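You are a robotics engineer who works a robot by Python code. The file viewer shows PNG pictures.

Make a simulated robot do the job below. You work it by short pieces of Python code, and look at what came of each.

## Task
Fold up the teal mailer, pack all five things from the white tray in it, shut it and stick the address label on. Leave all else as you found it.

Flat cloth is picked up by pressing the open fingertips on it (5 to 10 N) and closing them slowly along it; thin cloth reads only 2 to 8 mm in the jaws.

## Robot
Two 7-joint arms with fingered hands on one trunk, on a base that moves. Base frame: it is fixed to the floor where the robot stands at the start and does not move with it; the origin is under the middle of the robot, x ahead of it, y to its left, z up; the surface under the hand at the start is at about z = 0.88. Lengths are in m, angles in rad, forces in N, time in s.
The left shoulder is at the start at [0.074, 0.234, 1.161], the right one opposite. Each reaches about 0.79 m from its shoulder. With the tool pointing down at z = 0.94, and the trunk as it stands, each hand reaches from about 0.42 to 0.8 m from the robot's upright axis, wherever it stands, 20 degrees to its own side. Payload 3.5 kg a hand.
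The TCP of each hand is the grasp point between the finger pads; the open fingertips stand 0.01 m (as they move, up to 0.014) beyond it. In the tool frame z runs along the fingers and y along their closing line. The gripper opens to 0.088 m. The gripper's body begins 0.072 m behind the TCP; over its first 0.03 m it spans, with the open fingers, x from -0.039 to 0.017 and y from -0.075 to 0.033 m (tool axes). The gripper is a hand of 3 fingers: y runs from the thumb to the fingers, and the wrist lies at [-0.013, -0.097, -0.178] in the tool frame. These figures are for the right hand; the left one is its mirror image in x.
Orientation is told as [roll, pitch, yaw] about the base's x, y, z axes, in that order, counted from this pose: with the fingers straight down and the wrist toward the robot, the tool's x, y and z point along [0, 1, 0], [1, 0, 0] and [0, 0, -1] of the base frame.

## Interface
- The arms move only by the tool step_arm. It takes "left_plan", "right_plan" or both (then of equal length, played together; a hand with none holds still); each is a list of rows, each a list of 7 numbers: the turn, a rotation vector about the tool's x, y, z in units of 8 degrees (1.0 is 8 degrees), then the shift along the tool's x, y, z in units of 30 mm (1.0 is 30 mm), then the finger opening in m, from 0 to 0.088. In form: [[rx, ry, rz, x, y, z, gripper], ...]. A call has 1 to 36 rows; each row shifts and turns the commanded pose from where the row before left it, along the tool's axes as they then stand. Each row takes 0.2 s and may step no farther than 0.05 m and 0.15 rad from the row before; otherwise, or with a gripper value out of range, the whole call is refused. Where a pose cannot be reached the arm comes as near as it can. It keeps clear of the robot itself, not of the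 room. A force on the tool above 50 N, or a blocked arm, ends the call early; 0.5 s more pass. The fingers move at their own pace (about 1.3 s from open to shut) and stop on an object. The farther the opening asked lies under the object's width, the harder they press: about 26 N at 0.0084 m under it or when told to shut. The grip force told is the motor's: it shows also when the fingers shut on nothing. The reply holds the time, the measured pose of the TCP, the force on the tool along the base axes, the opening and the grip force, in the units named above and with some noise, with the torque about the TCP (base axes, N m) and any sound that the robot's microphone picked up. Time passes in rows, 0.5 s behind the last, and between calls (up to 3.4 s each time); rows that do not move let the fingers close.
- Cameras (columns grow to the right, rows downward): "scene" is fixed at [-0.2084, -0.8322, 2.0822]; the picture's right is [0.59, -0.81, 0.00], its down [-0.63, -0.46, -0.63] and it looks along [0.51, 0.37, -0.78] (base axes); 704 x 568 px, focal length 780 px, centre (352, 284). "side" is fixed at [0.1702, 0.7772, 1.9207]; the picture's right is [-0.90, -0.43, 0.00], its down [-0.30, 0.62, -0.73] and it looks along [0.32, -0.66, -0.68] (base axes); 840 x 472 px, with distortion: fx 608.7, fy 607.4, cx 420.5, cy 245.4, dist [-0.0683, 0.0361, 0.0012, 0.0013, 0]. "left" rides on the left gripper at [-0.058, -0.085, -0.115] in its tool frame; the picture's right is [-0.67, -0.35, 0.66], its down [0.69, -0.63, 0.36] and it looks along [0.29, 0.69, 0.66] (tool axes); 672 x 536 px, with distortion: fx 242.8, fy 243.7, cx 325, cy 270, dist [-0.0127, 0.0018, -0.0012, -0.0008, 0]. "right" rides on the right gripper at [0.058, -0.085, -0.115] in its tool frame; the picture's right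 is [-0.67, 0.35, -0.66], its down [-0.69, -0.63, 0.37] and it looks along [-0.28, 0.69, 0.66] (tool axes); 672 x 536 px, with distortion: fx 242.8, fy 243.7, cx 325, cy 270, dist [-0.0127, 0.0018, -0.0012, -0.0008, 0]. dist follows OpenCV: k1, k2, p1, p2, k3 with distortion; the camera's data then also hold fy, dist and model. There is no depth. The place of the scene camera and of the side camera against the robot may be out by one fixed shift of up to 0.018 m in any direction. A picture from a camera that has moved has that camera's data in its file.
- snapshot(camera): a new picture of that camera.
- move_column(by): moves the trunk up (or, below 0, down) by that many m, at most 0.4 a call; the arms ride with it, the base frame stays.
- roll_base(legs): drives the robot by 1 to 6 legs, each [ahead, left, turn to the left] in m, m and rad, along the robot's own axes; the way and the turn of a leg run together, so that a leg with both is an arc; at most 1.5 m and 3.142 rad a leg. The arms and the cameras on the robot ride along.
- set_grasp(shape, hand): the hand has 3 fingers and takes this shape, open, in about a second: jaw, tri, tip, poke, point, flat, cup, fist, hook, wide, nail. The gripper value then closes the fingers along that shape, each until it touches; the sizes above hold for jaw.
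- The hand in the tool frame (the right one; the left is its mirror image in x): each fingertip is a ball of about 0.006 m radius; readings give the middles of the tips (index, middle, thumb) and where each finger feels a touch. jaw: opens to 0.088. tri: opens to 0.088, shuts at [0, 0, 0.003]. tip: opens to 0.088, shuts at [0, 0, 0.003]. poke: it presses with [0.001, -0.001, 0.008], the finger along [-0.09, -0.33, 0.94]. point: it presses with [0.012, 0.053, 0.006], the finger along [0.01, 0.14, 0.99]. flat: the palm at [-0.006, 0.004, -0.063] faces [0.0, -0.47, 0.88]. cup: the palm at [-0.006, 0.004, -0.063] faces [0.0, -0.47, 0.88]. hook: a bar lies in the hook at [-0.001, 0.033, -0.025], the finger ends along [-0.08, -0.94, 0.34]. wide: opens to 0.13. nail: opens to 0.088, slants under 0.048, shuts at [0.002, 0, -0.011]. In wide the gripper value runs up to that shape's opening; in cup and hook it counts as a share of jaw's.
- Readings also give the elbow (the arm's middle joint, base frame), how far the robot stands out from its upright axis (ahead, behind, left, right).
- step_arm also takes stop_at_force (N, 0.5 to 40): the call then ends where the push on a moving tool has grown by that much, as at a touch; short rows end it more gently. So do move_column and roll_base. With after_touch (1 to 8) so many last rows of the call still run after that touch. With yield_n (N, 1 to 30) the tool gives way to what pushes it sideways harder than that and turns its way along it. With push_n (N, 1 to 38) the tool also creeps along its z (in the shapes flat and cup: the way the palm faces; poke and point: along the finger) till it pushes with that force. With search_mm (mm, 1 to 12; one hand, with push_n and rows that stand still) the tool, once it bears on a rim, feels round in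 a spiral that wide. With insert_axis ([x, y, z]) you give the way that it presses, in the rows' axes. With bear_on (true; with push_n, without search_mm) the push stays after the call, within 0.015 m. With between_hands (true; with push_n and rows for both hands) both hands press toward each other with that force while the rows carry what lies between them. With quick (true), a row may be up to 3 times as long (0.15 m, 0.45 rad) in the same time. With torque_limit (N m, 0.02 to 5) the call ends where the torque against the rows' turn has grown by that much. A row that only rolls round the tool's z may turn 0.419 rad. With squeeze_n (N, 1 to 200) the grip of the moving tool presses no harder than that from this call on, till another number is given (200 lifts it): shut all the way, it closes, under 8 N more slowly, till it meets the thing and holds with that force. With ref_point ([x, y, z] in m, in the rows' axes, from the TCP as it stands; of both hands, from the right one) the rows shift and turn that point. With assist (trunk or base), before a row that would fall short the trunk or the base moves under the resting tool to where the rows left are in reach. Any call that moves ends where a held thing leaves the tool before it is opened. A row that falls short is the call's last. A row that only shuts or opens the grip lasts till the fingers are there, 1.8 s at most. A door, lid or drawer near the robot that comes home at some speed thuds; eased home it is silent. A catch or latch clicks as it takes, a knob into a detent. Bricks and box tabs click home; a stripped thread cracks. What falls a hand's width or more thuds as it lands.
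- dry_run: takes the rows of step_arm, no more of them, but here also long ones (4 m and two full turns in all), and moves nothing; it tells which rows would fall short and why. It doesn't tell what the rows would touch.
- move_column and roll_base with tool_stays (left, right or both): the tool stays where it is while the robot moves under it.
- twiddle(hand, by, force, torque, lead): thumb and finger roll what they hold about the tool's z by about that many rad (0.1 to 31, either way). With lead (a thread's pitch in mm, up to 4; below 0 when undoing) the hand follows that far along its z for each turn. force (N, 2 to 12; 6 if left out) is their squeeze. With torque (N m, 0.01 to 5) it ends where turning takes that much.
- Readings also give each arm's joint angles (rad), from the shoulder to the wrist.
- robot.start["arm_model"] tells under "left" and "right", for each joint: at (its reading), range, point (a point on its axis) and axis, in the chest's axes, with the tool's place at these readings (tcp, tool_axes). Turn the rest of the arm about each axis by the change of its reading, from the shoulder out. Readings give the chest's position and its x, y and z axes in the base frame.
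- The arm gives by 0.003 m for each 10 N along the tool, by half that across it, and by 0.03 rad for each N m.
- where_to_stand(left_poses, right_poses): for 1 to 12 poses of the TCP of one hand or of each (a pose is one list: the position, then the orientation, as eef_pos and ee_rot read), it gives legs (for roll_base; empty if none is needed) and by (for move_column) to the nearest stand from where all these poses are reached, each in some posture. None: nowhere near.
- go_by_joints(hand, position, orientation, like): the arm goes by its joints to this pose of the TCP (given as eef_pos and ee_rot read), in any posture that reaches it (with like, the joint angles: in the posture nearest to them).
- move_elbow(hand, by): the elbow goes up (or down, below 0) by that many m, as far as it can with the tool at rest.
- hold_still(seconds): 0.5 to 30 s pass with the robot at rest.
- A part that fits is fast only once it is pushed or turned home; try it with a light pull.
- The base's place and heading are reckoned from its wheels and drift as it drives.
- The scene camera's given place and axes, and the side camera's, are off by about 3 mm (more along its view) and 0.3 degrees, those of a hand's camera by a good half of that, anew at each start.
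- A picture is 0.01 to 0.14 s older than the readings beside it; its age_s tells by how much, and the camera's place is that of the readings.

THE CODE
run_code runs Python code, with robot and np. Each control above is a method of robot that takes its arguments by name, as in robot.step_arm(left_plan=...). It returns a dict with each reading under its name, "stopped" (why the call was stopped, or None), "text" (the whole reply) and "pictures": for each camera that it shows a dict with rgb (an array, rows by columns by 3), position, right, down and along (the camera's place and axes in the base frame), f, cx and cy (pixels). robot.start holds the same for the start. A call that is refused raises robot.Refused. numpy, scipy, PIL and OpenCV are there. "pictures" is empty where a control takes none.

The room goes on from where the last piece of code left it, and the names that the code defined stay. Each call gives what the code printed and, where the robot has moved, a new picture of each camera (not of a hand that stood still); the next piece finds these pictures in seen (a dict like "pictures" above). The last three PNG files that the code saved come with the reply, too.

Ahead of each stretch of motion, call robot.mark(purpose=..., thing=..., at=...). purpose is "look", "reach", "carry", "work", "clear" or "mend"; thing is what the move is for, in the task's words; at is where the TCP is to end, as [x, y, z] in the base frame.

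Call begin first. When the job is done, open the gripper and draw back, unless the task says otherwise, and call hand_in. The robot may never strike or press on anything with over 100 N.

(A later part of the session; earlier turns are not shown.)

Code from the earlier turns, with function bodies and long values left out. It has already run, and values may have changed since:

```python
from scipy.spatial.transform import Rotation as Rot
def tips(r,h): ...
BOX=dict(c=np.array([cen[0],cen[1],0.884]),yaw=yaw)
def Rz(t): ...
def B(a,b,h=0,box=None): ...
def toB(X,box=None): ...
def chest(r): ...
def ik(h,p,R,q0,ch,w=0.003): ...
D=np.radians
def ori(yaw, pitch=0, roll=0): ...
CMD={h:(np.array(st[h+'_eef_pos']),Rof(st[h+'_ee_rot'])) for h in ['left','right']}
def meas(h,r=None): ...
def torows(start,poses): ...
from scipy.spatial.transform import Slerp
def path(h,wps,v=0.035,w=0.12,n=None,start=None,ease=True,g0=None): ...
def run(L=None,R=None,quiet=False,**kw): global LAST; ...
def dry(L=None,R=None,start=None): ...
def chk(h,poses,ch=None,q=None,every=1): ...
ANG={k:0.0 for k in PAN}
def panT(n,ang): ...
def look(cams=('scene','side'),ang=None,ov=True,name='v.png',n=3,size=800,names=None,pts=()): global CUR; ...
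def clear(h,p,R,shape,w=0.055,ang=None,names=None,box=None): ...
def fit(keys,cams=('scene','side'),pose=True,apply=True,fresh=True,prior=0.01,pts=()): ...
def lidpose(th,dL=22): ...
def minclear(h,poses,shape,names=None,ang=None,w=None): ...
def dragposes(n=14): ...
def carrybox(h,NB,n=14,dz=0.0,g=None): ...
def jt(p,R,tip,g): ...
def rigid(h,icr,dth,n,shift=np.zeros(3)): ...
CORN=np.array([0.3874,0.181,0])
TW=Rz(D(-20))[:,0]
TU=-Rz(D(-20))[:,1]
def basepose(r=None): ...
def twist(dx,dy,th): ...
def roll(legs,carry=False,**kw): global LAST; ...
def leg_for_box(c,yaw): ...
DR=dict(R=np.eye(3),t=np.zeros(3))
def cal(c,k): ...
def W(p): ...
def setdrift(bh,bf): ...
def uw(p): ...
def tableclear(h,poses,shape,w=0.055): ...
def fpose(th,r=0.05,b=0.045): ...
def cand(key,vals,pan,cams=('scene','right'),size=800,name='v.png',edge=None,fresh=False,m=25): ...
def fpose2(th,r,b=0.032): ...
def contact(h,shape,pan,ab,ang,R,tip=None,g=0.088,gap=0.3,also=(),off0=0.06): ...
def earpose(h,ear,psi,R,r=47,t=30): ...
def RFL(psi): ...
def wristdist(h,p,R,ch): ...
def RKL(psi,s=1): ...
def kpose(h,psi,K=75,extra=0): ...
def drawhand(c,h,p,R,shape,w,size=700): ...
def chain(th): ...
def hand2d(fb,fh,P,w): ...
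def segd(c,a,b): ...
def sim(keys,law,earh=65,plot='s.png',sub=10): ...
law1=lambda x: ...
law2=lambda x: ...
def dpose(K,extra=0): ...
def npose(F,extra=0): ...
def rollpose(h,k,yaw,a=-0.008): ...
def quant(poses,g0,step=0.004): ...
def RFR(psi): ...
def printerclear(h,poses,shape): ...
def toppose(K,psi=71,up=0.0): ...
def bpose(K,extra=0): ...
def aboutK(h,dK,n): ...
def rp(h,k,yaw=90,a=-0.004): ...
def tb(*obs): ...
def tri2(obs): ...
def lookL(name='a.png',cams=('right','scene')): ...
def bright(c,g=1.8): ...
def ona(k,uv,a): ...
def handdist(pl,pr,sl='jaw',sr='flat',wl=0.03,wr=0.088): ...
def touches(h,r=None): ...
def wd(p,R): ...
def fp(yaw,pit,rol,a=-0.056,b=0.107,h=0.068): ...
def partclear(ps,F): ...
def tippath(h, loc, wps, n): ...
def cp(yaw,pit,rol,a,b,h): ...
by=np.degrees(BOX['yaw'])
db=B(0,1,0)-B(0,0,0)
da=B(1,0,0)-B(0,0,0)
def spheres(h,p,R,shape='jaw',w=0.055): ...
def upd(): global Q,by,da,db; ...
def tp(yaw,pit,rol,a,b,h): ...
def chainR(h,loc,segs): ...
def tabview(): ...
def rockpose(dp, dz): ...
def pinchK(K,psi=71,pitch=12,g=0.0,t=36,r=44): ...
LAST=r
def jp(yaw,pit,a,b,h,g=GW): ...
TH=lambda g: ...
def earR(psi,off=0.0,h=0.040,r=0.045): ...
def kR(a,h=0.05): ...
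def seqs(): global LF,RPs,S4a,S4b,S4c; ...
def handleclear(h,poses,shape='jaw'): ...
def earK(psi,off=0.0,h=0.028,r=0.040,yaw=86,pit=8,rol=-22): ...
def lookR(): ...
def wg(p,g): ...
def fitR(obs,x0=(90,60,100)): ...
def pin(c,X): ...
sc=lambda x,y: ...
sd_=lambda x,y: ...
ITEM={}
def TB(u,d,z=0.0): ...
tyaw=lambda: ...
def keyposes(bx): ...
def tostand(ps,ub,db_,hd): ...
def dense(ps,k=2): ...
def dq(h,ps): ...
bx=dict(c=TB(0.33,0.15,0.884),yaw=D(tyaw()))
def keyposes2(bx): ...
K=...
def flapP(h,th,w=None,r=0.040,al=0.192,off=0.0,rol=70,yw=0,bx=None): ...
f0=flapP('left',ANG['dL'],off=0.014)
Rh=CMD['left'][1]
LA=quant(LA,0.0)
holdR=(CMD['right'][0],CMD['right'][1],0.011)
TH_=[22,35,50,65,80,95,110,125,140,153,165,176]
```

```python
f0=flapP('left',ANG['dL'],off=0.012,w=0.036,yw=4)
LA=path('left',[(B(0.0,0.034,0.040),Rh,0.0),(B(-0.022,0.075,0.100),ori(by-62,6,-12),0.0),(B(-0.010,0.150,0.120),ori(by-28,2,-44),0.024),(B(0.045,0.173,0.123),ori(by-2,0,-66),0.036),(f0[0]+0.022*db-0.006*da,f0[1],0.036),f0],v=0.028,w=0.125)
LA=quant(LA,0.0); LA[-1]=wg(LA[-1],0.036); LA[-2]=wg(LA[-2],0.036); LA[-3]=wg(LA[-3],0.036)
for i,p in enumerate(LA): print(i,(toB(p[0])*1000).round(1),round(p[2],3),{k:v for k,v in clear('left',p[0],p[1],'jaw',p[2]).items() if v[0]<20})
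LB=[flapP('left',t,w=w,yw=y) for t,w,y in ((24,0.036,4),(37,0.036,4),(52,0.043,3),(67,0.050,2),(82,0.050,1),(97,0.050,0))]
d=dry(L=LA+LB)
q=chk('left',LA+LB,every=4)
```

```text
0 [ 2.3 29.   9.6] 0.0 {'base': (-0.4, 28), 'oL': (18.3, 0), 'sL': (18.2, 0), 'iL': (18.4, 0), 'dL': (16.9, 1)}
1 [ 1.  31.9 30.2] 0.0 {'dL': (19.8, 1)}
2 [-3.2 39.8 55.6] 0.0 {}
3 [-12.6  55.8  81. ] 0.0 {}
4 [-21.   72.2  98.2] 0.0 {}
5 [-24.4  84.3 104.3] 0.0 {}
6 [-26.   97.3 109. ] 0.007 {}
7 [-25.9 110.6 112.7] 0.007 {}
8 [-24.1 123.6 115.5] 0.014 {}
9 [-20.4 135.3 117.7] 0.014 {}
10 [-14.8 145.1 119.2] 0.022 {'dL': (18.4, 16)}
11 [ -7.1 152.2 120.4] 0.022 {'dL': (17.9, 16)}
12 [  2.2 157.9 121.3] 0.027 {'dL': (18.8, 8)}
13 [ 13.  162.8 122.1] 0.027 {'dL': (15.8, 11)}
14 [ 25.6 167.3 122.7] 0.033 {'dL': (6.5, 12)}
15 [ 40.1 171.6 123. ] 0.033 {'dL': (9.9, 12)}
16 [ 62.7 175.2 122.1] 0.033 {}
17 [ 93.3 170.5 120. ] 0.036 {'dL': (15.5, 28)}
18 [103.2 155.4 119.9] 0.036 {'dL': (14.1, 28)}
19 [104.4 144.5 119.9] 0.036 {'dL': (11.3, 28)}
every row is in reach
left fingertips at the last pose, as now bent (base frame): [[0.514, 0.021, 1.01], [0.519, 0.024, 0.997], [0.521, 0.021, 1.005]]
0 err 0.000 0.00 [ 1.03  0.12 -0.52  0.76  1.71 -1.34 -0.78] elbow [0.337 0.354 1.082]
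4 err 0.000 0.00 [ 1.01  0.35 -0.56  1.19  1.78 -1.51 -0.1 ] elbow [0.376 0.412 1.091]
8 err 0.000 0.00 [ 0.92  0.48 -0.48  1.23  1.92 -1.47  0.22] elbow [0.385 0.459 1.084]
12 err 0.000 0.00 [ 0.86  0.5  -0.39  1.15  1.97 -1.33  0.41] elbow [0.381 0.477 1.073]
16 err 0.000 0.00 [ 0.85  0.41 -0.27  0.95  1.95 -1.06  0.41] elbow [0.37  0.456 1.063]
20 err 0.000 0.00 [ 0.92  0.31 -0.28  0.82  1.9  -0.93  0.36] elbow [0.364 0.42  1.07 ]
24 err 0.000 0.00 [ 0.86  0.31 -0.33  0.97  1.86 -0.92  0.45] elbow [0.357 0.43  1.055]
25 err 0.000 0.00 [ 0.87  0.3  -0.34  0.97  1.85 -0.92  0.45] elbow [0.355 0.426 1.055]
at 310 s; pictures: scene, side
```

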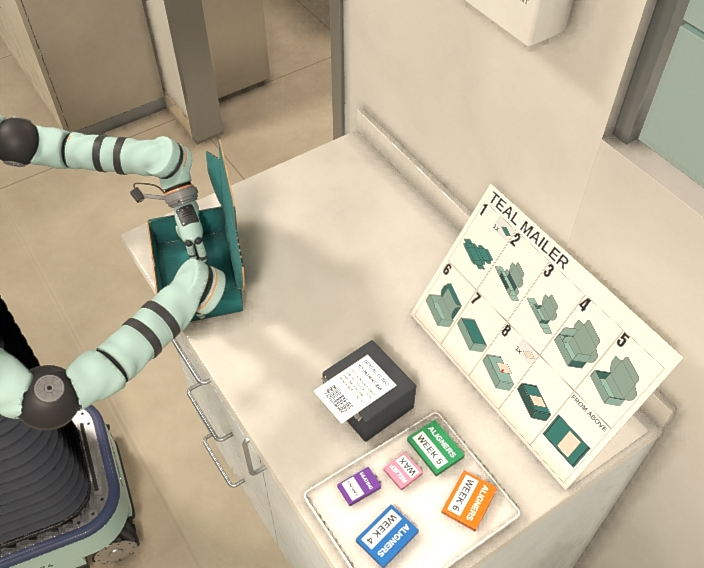

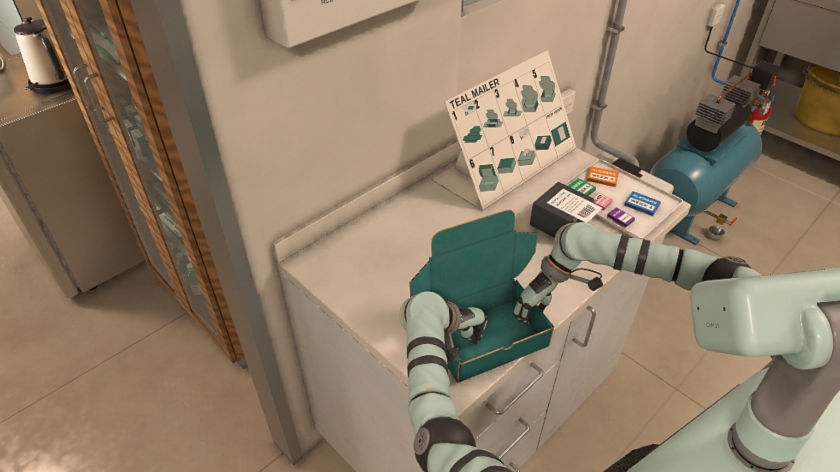

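```python
LA=[(p[0]+db*0.004*np.exp(-((i-14)/3.)**2),p[1],p[2]) for i,p in enumerate(LA)]
pr,Rr=CMD['right']
RA=[(pr-np.array([0,0,z])-db*0.0005,Rr,0.0) for z in (0.0015,0.003)]
robot.mark(purpose='reach',thing='teal mailer (left dust flap)',at=[float(x) for x in LA[-1][0]])
r=run(L=LA,R=RA)
fit(['K','dL'],cams=('scene','side','left','right')); upd()
look(('side','left'),names=['lid','dL','tuck','K','oL'])
```

```text
t 314.7 stopped: None
left pos [0.5748 0.0336 1.0039] box [0.1039 0.1473 0.1199] err [0.0012 0.0023 0.    ] rot err 0.005 F [0.6, 0.6, -0.2] w 0.0349 gf 0.1
right pos [ 0.3304 -0.0932  0.8973] box [-0.0051 -0.1056  0.0133] err [0.0003 0.0001 0.0073] rot err 0.009 F [0.4, -2.4, 15.7] w 0.0128 gf 26.1
  | right_touch: [[0.0027, 0.006, 0.0023], [-0.0086, 0.0048, -0.0002], [0.0007, -0.0043, 0.0002]]
  | left joints allow a turn about the tool's z of: [0.175, -1.047]
  | right joints allow a turn about the tool's z of: [3.316, -1.047]
  | stops so far: 2, the hardest at 52 N
box [ 0.4018 -0.0142  0.884 ] -39.33 {'K': (np.float64(86.6), np.float64(0.1)), 'dL': (np.float64(23.1), np.float64(1.1))}
at 315 s; pictures: scene, left, side, v.png
```

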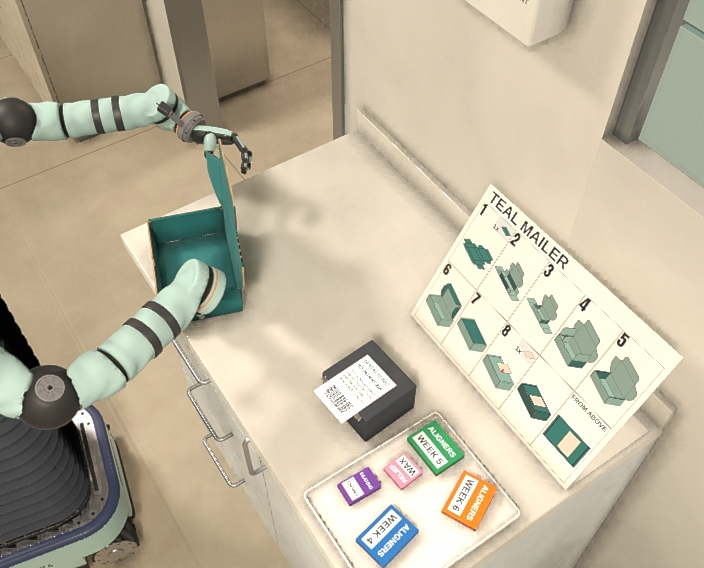

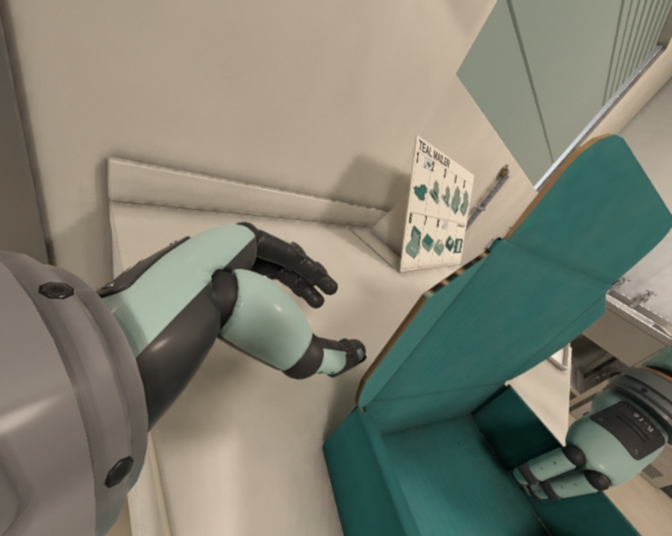

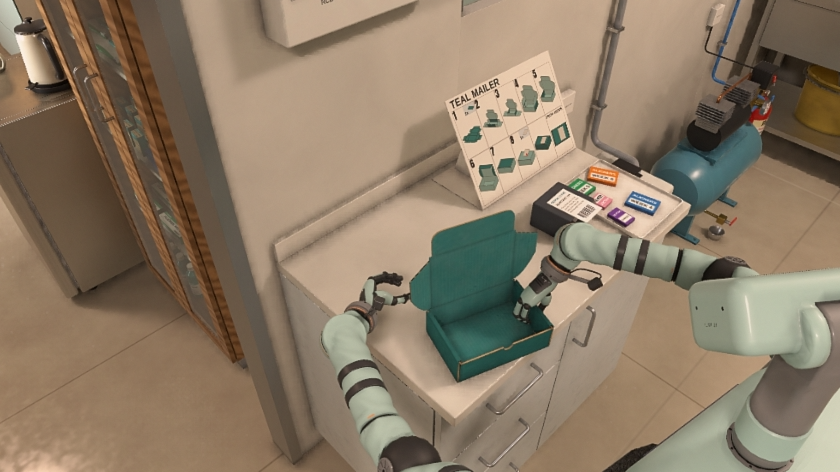

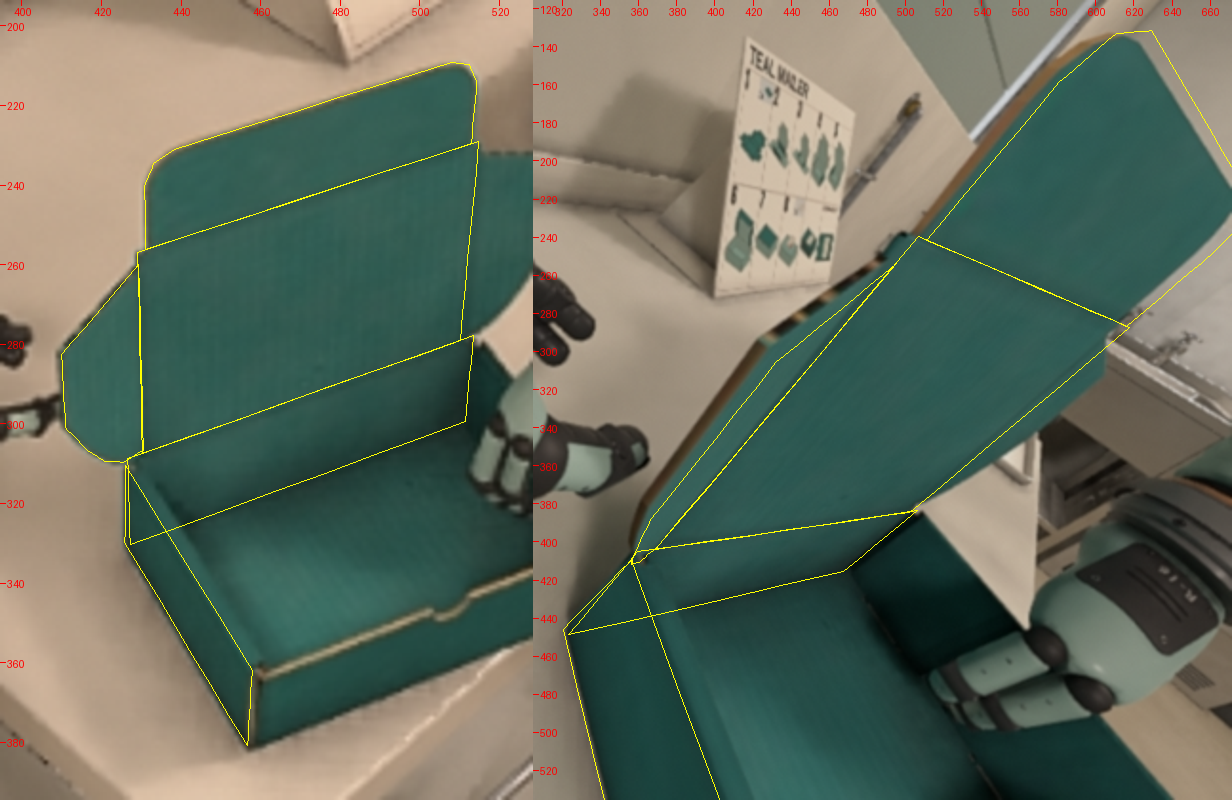

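```python
LB=[flapP('left',t,w=w,yw=y) for t,w,y in ((22,0.036,4),(33,0.036,4),(46,0.036,4),(59,0.043,3),(72,0.050,2),(85,0.050,1),(97,0.050,0),(108,0.050,0))]
robot.mark(purpose='work',thing='teal mailer (fold the left dust flap)',at=[float(x) for x in flapP('left',176)[0]])
r=run(L=LB)
print(touches('left'))
ANG['dL']=105
fit(['K','lid','dL'],cams=('scene','side','left','right')); upd()
look(('side','left'),names=['lid','dL','tuck','K','oL'])
```

```text
t 316.8 stopped: None
left pos [0.5151 0.0163 1.0062] box [0.0683 0.0954 0.1222] err [ 0.0008  0.0018 -0.0002] rot err 0.007 F [1.1, 1.3, 0.4] w 0.0528 gf 0.0
right pos [ 0.3302 -0.0933  0.8971] box [-0.0053 -0.1066  0.0131] err [ 0.0001 -0.      0.0071] rot err 0.009 F [-0.3, -2.9, 15.0] w 0.013 gf 26.6
  | left_touch: [-, -, [-0.0038, -0.0395, 0.009]]
  | right_touch: [[0.0032, 0.0059, 0.0021], [-0.0089, 0.0058, -0.0003], [0.0008, -0.0051, 0.0006]]
  | left joints allow a turn about the tool's z of: [0.524, -1.396]
  | stops so far: 2, the hardest at 52 N
[None, None, array([ 28.7,  85.8, 122.8])]
box [ 0.4012 -0.0148  0.884 ] -38.86 {'K': (np.float64(90.0), np.float64(0.4)), 'lid': (np.float64(-1.2), np.float64(0.5)), 'dL': (np.float64(113.3), np.float64(1.5))}
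at 317 s; pictures: scene, left, side, v.png
```

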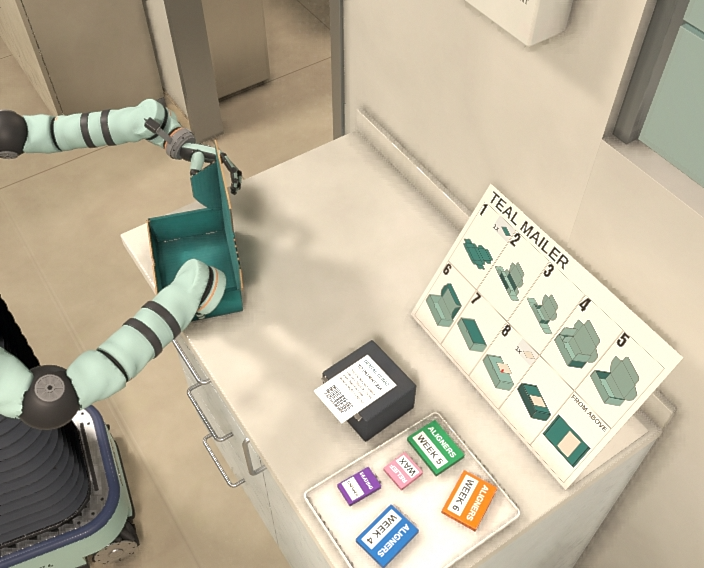

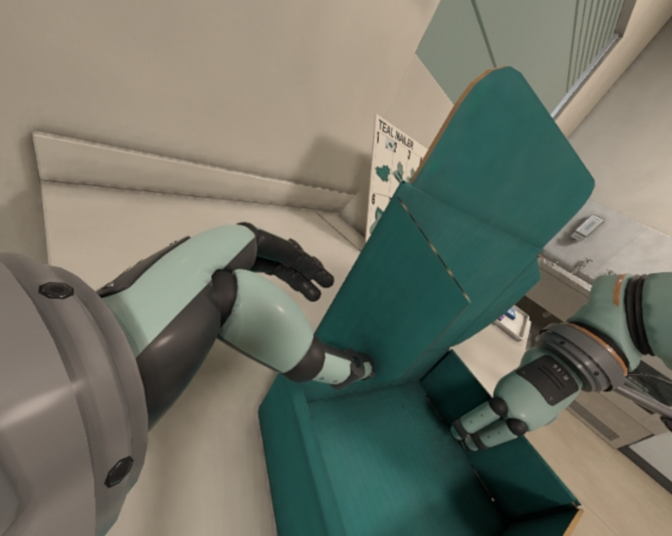

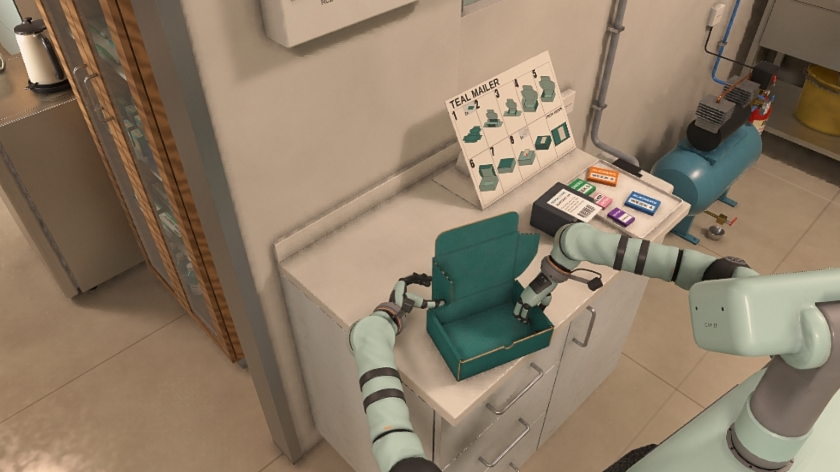

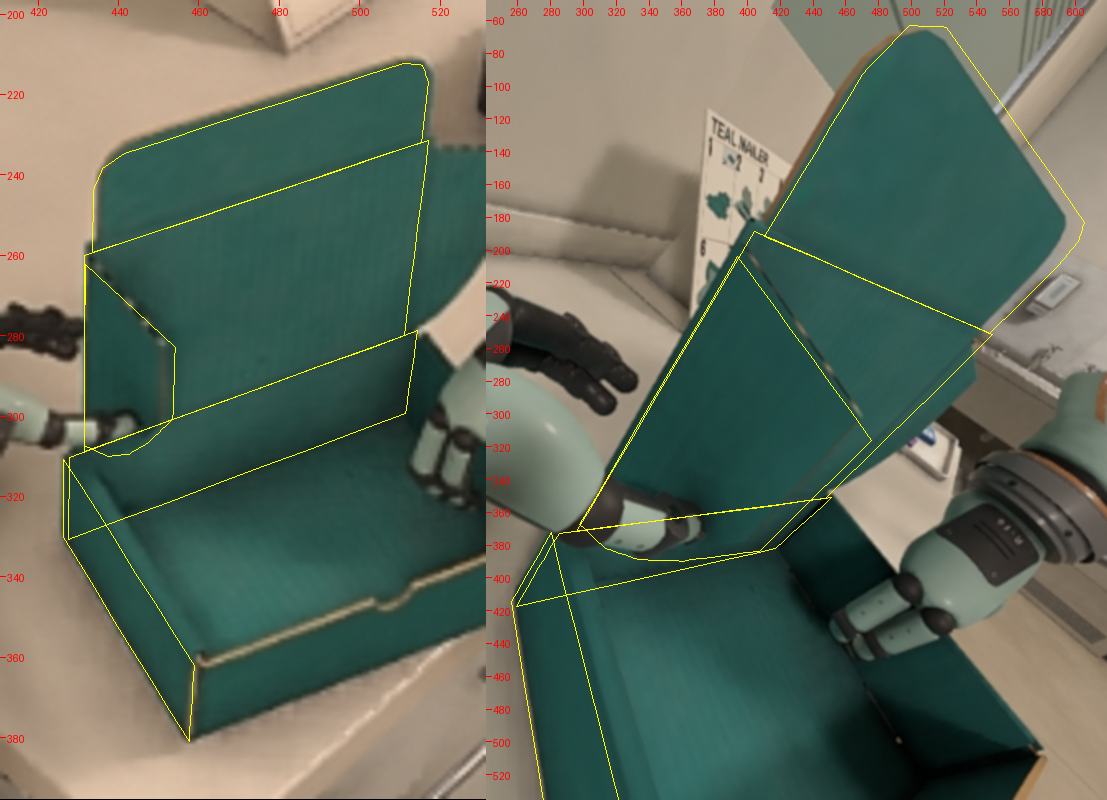

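```python
LC=[flapP('left',t,r=0.038) for t in (118,130,142,153,163,172)]
LC=LC+[wg(flapP('left',176,r=0.038),0.003)]*2
print([round(p[2],4) for p in LC])
r=run(L=LC,squeeze_n=8)
print(touches('left'),toB(tips(r,'left'))*1000)
ANG['dL']=170
fit(['K','lid'],cams=('scene','side','left','right')); upd()
cand('dL',[150,165,180],['dL'],cams=('side','left'))
```

```text
[np.float64(0.0332), np.float64(0.0301), np.float64(0.0255), np.float64(0.0202), np.float64(0.0146), np.float64(0.009), 0.003, 0.003]
t 319.4 stopped: None
left pos [ 0.4929 -0.0112  1.0023] box [0.0692 0.0604 0.1183] err [-0.0018  0.0006 -0.0021] rot err 0.006 F [0.1, 0.1, -0.6] w 0.0202 gf 4.0
right pos [ 0.3303 -0.0933  0.897 ] box [-0.0059 -0.1056  0.013 ] err [ 0.0002 -0.      0.007 ] rot err 0.008 F [-0.8, -1.0, 15.6] w 0.013 gf 26.0
  | left_touch: [[-0.0047, 0.0092, 0.0021], -, [0.0002, -0.0083, 0.0033]]
  | right_touch: [[0.0029, 0.0063, 0.0014], [-0.0093, 0.0063, 0.0002], [0.0013, -0.0042, 0.0007]]
  | left joints allow a turn about the tool's z of: [0.524, -1.396]
  | stops so far: 2, the hardest at 52 N
[array([ 78.4,  56.8, 122. ]), None, array([ 60.9,  57.4, 117. ])] [[ 82.3543  56.8929 122.1851]
 [ 83.4901  61.5802 108.5708]
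 [ 56.0666  58.6106 117.737 ]]
box [ 0.4005 -0.0164  0.884 ] -38.99 {'K': (np.float64(89.5), np.float64(0.3)), 'lid': (np.float64(-0.7), np.float64(0.4))}
at 320 s; pictures: scene, left, side, v.png
```

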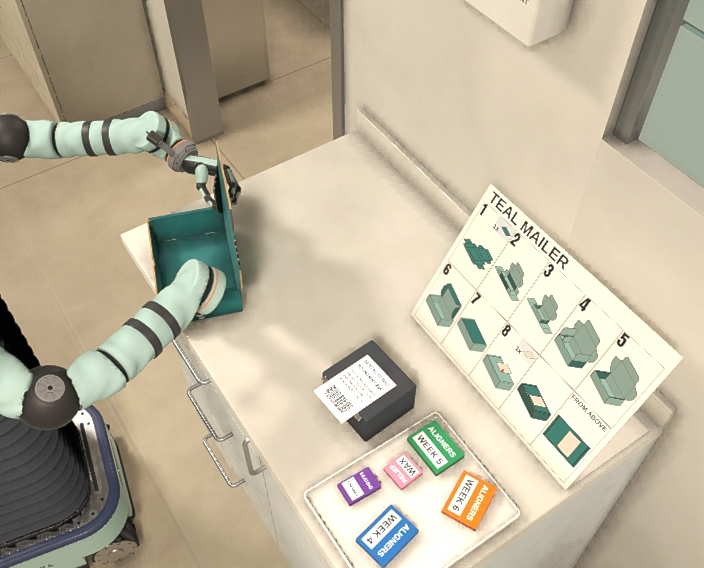

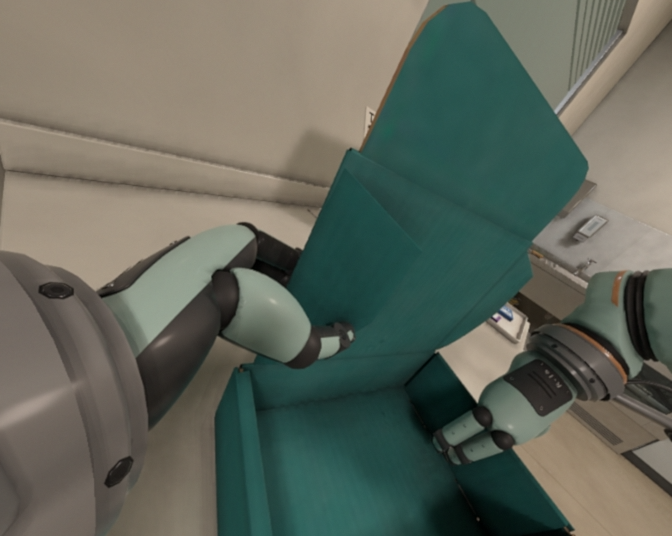

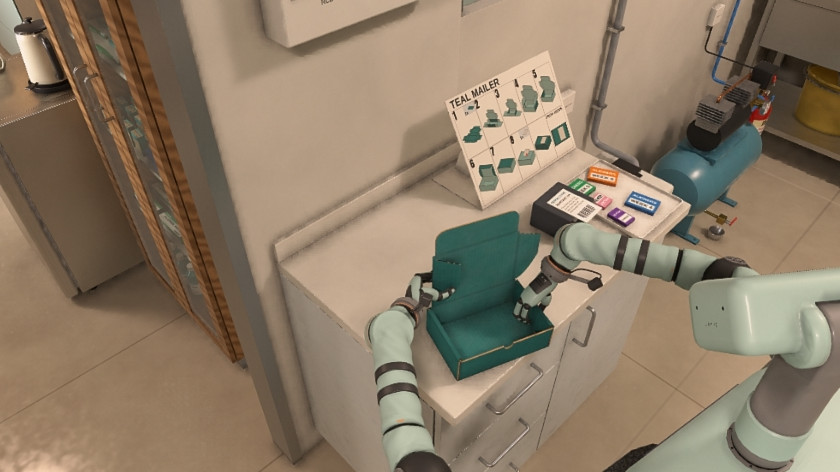

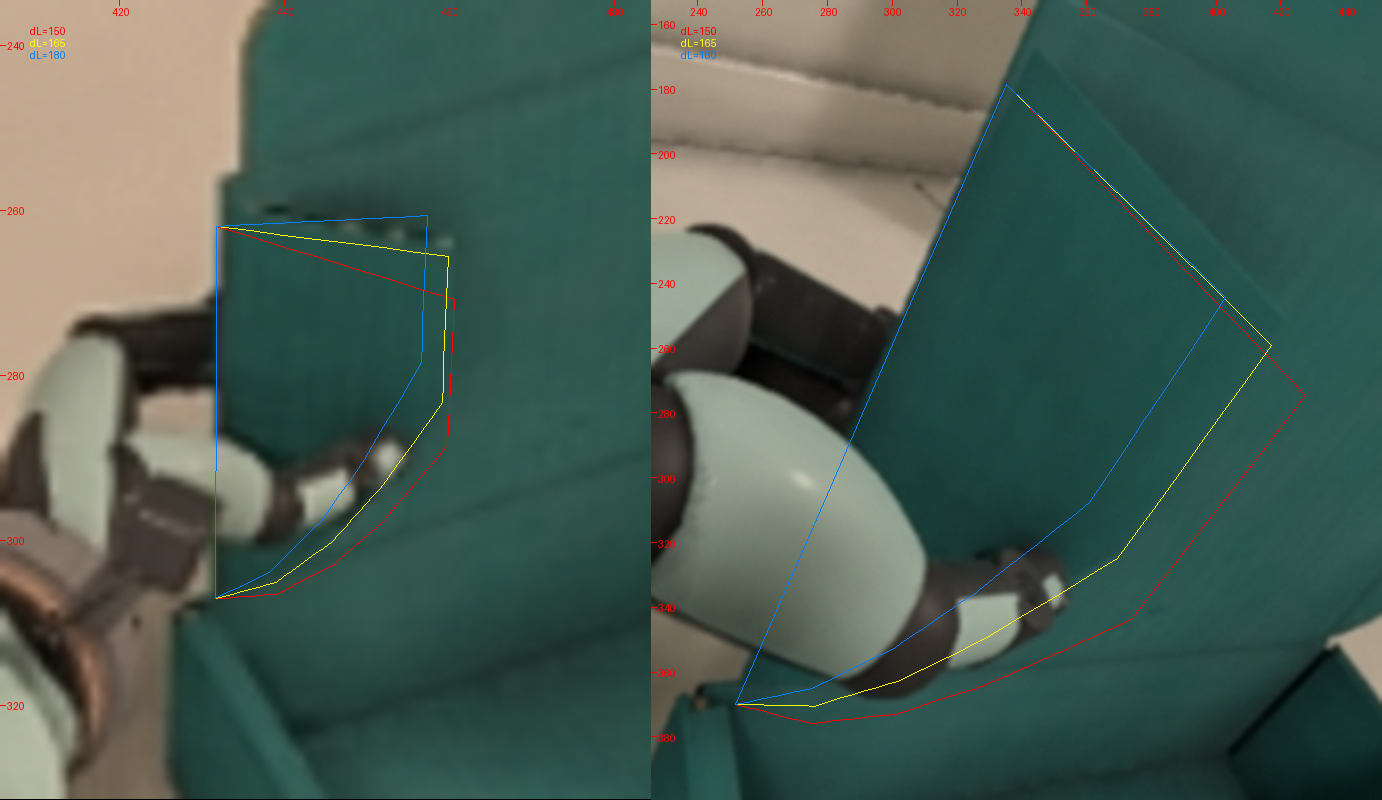

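```python
p=CMD['left']
r=run(L=[(p[0],p[1],0.0)]*3,squeeze_n=14)
print(touches('left'),toB(tips(r,'left'))*1000)
cand('dL',[150,165,180],['dL'],cams=('side','left'),fresh=True)
```

```text
t 320.7 stopped: None
left pos [ 0.4932 -0.0112  1.0024] box [0.0688 0.0623 0.1184] err [-0.0015  0.0006 -0.002 ] rot err 0.006 F [1.9, -0.2, -0.1] w 0.0114 gf 9.5
right pos [ 0.3303 -0.0932  0.897 ] box [-0.0062 -0.1039  0.013 ] err [0.0002 0.0001 0.007 ] rot err 0.008 F [-0.4, -2.3, 16.3] w 0.013 gf 26.2
  | left_mean force: [0.69, 0.15, -0.02]
  | left_touch: [[-0.0055, 0.0054, 0.0031], [0.0103, 0.0053, 0.0023], [-0.001, -0.0031, 0.0014]]
  | right_mean force: [-0.92, -1.61, 15.51]
  | right_touch: [[0.0027, 0.0058, 0.0023], [-0.0094, 0.0055, 0.0007], [0.0007, -0.0044, -0.0003]]
  | left joints allow a turn about the tool's z of: [0.524, -1.396]
  | stops so far: 2, the hardest at 52 N
[array([ 74.2,  57.6, 122.5]), array([ 74.1,  63.7, 107.9]), array([ 65.7,  60.7, 118.9])] [[ 76.812   57.9933 122.4791]
 [ 78.2366  62.9342 110.2314]
 [ 61.7262  62.0513 118.3853]]
at 321 s; pictures: scene, left, side, v.png
```

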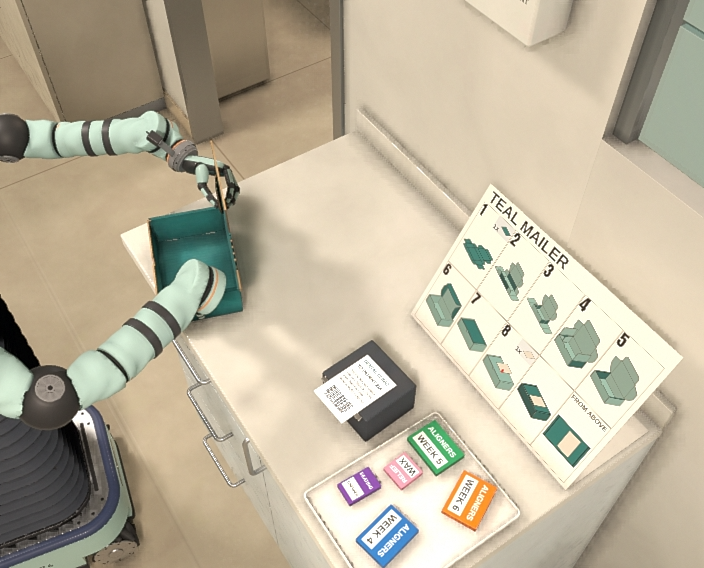

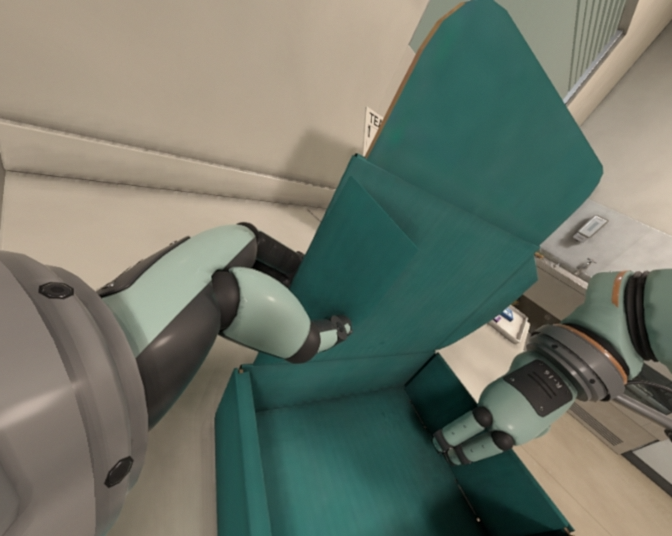

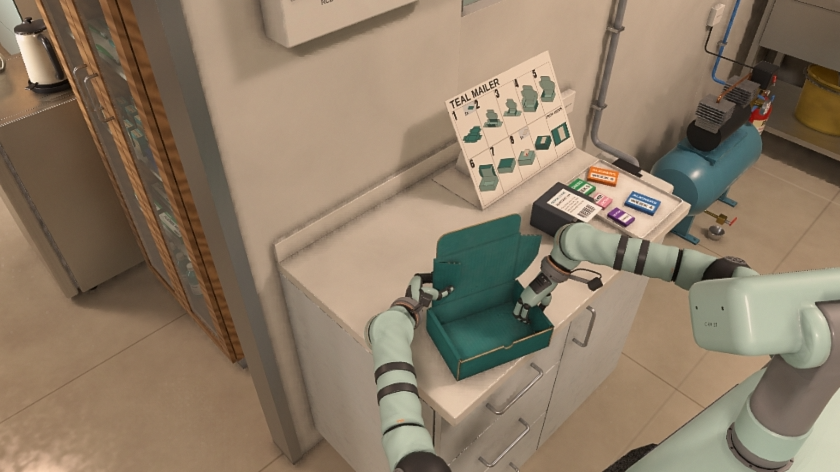

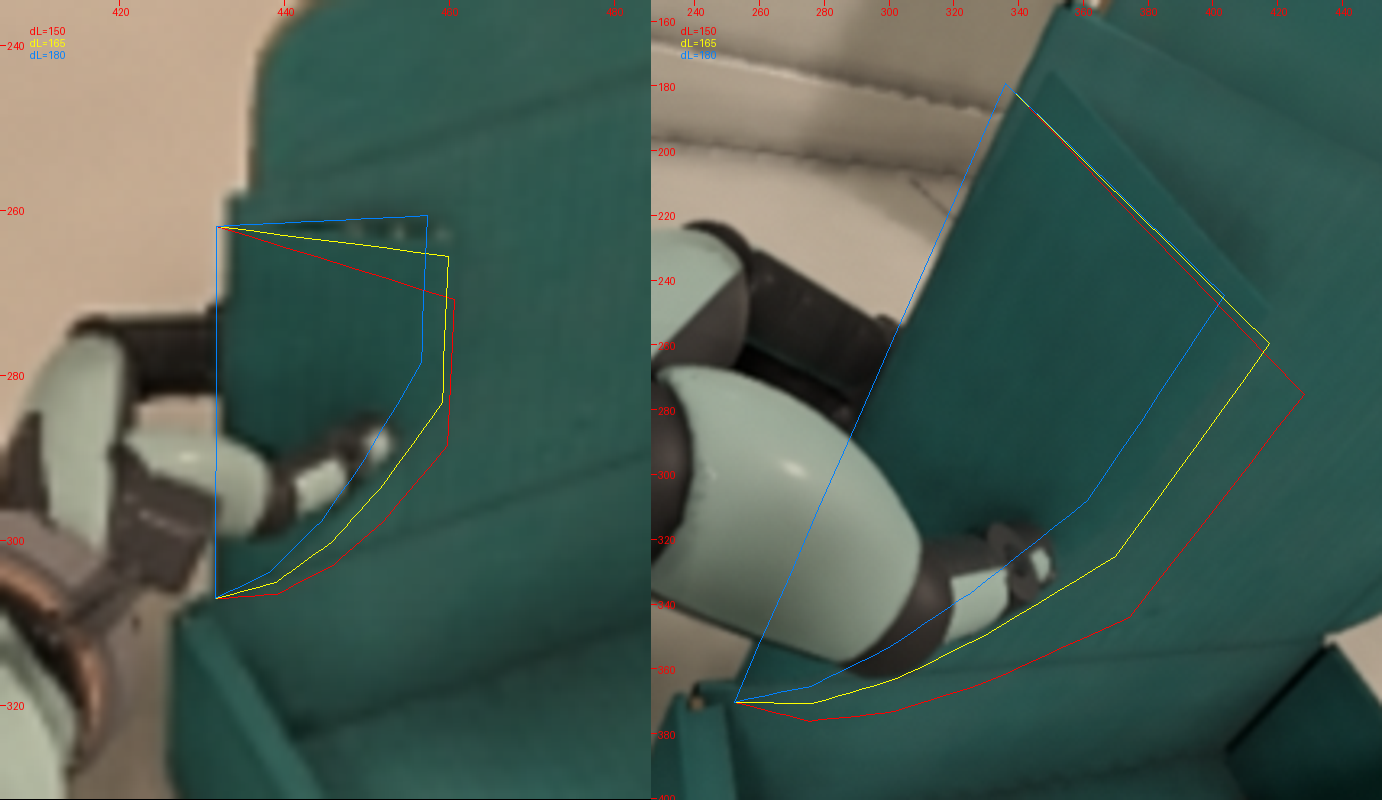

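```python
fit(['K','lid'],cams=('scene','side','left','right')); upd()
p,R=CMD['left']; pb=toB(p)
LD=[(B(pb[0]-0.001,0.063,pb[2]),R,0.020),(B(pb[0]-0.003,0.070,pb[2]),R,0.034),(B(pb[0]-0.005,0.084,pb[2]),R,0.044),(B(pb[0]-0.007,0.104,pb[2]),R,0.044),(B(pb[0]-0.012,0.128,pb[2]),R,0.044),(B(pb[0]-0.02,0.150,pb[2]+0.002),R,0.044),(B(pb[0]-0.027,0.163,pb[2]+0.004),R,0.044),(B(pb[0]-0.03,0.168,pb[2]+0.005),R,0.044)]
robot.mark(purpose='clear',thing='teal mailer (left dust flap)',at=[float(x) for x in LD[-1][0]])
r=run(L=LD,squeeze_n=200)
ANG['dL']=90
fit(['K','lid','dL'],cams=('scene','side','left','right')); upd()
cand('dL',[80,90,100],['dL'],cams=('side','right','scene'),size=700)
```

```text
box [ 0.4009 -0.0159  0.884 ] -39.05 {'K': (np.float64(89.1), np.float64(0.3)), 'lid': (np.float64(2.1), np.float64(0.4))}
t 322.8 stopped: None
left pos [0.5376 0.0901 1.009 ] box [0.0394 0.1685 0.125 ] err [-0.0004  0.0009 -0.0004] rot err 0.004 F [0.1, -0.2, -0.7] w 0.0443 gf 0.2
right pos [ 0.3304 -0.0929  0.8969] box [-0.0062 -0.1042  0.0129] err [0.0003 0.0004 0.0069] rot err 0.011 F [0.4, -1.2, 14.7] w 0.0131 gf 25.9
  | right_touch: [[0.0025, 0.006, 0.0026], [-0.0095, 0.0067, 0.0002], [0.0006, -0.0045, 0.0002]]
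  | left joints allow a turn about the tool's z of: [0.698, -1.745]
  | stops so far: 2, the hardest at 52 N
box [ 0.4024 -0.014   0.884 ] -39.37 {'K': (np.float64(88.5), np.float64(0.5)), 'lid': (np.float64(1.4), np.float64(0.7)), 'dL': (np.float64(95.5), np.float64(2.6))}
at 323 s; pictures: scene, left, side, v.png
```

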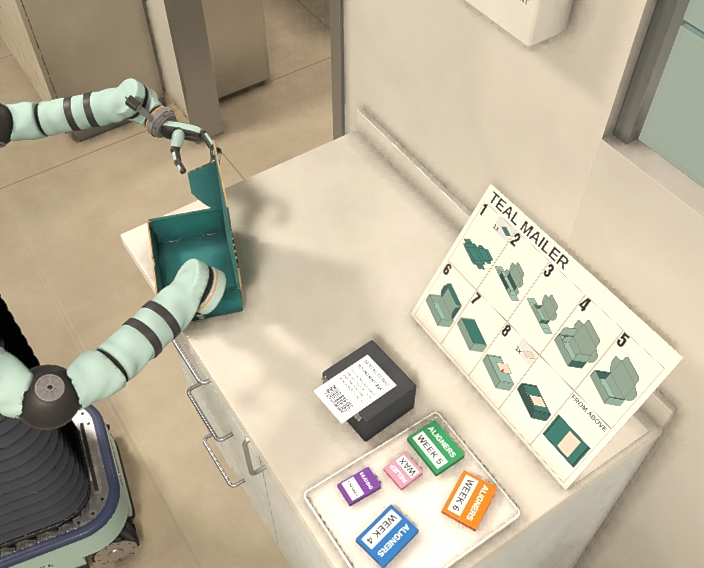

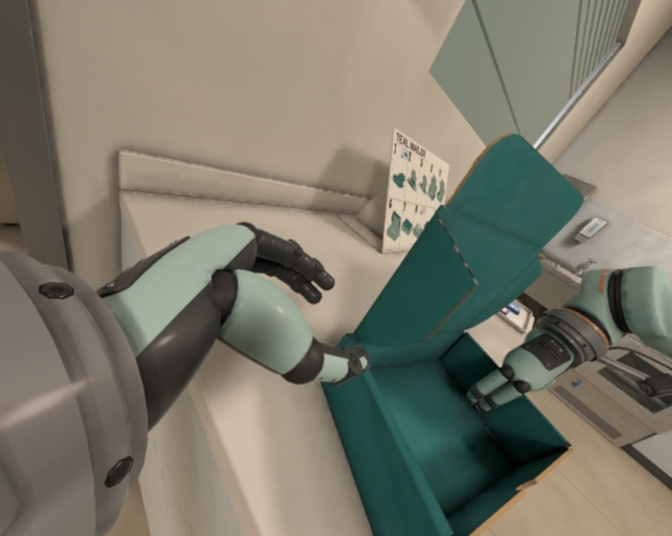

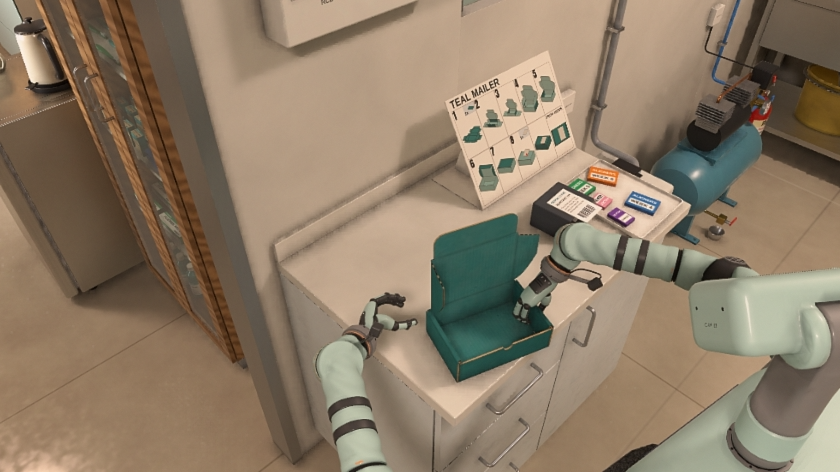

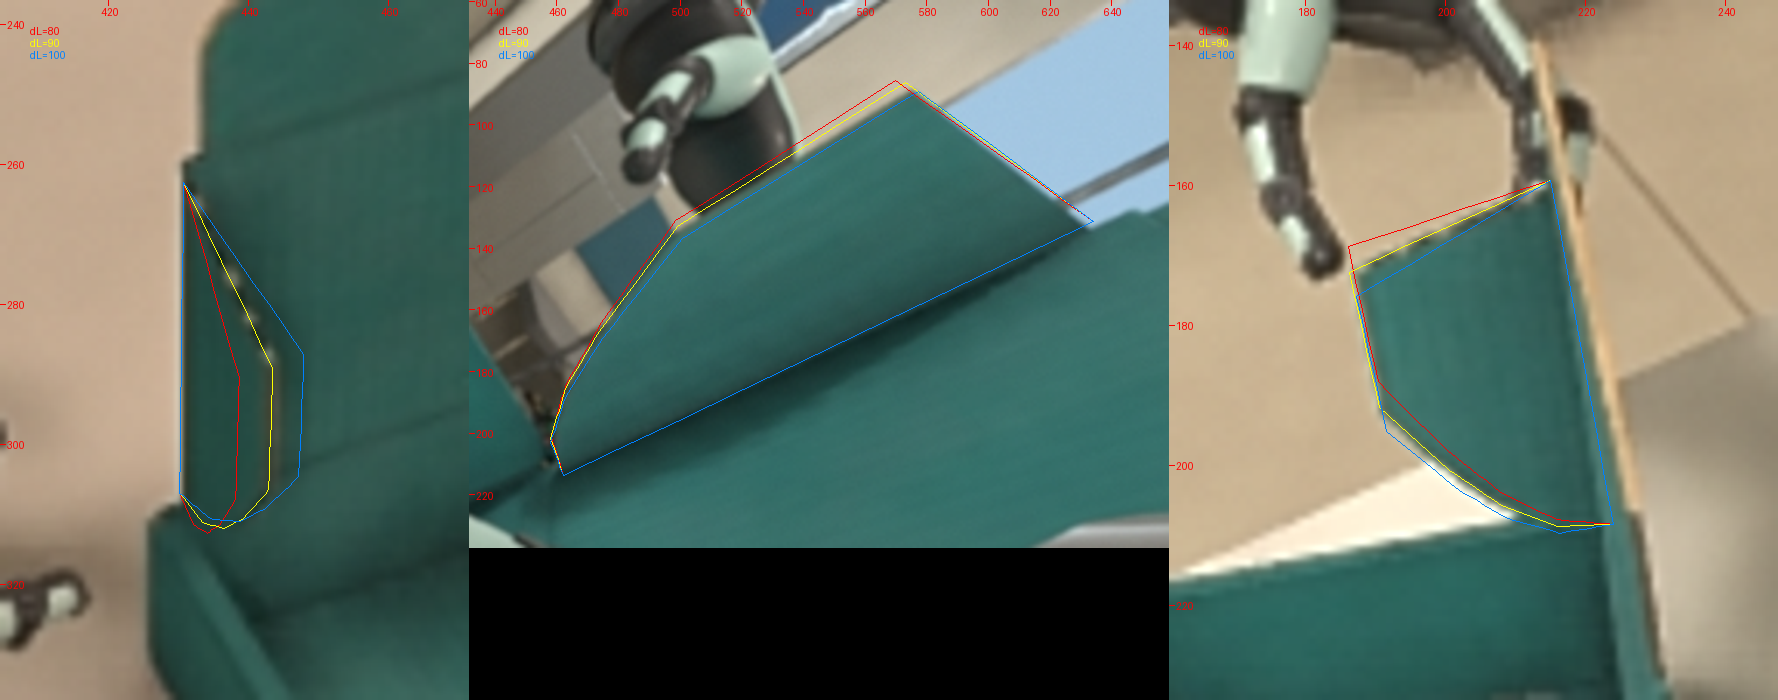

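```python
ANG['dL']=90
fit(['K','lid'],cams=('scene','side','left','right')); upd()
ride=dict(c=TB(0.355,0.185,0.884),yaw=D(tyaw()))
dx,dy,th,rp_=leg_for_box(ride['c'],ride['yaw']); leg=twist(dx,dy,th); print(leg,uw(rp_))
pm,Rm=meas('right'); fin=(B(*toB(pm),box=ride),Rz(th)@Rm,0.012); print('printer clearance',printerclear('right',[fin],'jaw'))
b=basepose()
for t in (0.25,0.5,0.75,1):
    V=np.array([[np.sin(th*t),-(1-np.cos(th*t))],[1-np.cos(th*t),np.sin(th*t)]])/th; d_=Rz(b[2])[:2,:2]@V@np.array(leg[:2])
    print(t,uw(np.r_[b[:2]+d_,0]),uw(np.r_[b[:2]+d_,0]+Rz(th*t)@(BOX['c']-np.r_[b[:2],0])))
if printerclear('right',[fin],'jaw')[0]>0.02:
    robot.mark(purpose='carry',thing='teal mailer (to the middle of the table)',at=[float(x) for x in fin[0]])
    p,R=CMD['right']
    r=run(R=[(np.r_[pm[:2],z],R,0.0) for z in (0.8935,0.897,0.8985)])
    if not r['stopped']:
        r=roll([leg],carry=True); upd()
        print(r['right_joint angles'],r['left_joint angles'],r['chest position'])
        fit(['K','lid'],cams=('left','right'),apply=False); fit(['K','lid'],cams=('scene','side'),apply=False)
```

```text
box [ 0.4024 -0.0141  0.884 ] -39.64 {'K': (np.float64(88.2), np.float64(0.5)), 'lid': (np.float64(1.9), np.float64(0.7))}
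[0.07747250574483766, -0.3592821816868144, 0.34612610892793116] [ 0.3654 -0.3635]
printer clearance (0.029, 'sphere', 0, 'row', 0)
0.25 [ 0.0982 -0.4282] [0.229  0.1046]
0.5 [ 0.1891 -0.4144] [0.2733 0.1277]
0.75 [ 0.2783 -0.3928] [0.3154 0.1546]
1 [ 0.3654 -0.3635] [0.355 0.185]
t 324.3 stopped: None
left pos [0.5392 0.0888 1.0078] box [0.0397 0.1665 0.1238] err [ 0.0012 -0.0004 -0.0016] rot err 0.002 F [0.0, -0.1, 0.3] w 0.0443 gf 0.1
right pos [ 0.3292 -0.0932  0.8993] box [-0.0059 -0.1077  0.0153] err [-0.0012 -0.0003  0.0008] rot err 0.004 F [0.0, 0.5, -1.1] w 0.0124 gf 26.2
  | right_touch: [[0.0025, 0.0061, 0.0024], [-0.0081, 0.0057, -0.0001], [0.0004, -0.003, -0.0001]]
  | right joints allow a turn about the tool's z of: [2.618, -1.222]
  | stops so far: 2, the hardest at 52 N
base [-0.0266  0.3279 -0.537 ] -> [-0.0852 -0.0432 -0.184 ]
t 326.8 stopped: None
left pos [ 0.5334 -0.0655  1.0081] box [0.0423 0.1742 0.1241] err [ 0.0063  0.0065 -0.0013] rot err 0.005 F [-0.9, -0.8, -0.2] w 0.0443 gf 0.1
right pos [ 0.3993 -0.3082  0.9008] box [-0.0035 -0.0993  0.0168] err [0.004  0.0064 0.0023] rot err 0.006 F [0.0, 0.1, 0.5] w 0.0122 gf 25.8
  | right_touch: [[0.0022, 0.008, 0.0023], [-0.0067, 0.0063, 0.0018], [0.0021, -0.0022, 0.0]]
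  | stops so far: 2, the hardest at 52 N
[0.906, 0.787, -0.846, 1.323, 1.99, -1.349, -0.585] [0.749, 0.449, -0.295, 1.152, 1.936, -1.005, 0.506] [-0.0883, -0.0371, 1.232]
box [ 0.4533 -0.2157  0.884 ] -27.31 {'K': (np.float64(88.6), np.float64(0.9)), 'lid': (np.float64(-0.8), np.float64(1.1))}
box [ 0.4514 -0.2138  0.884 ] -27.82 {'K': (np.float64(89.5), np.float64(1.2)), 'lid': (np.float64(-0.6), np.float64(1.6))}
at 327 s; pictures: scene, right, left, side
```

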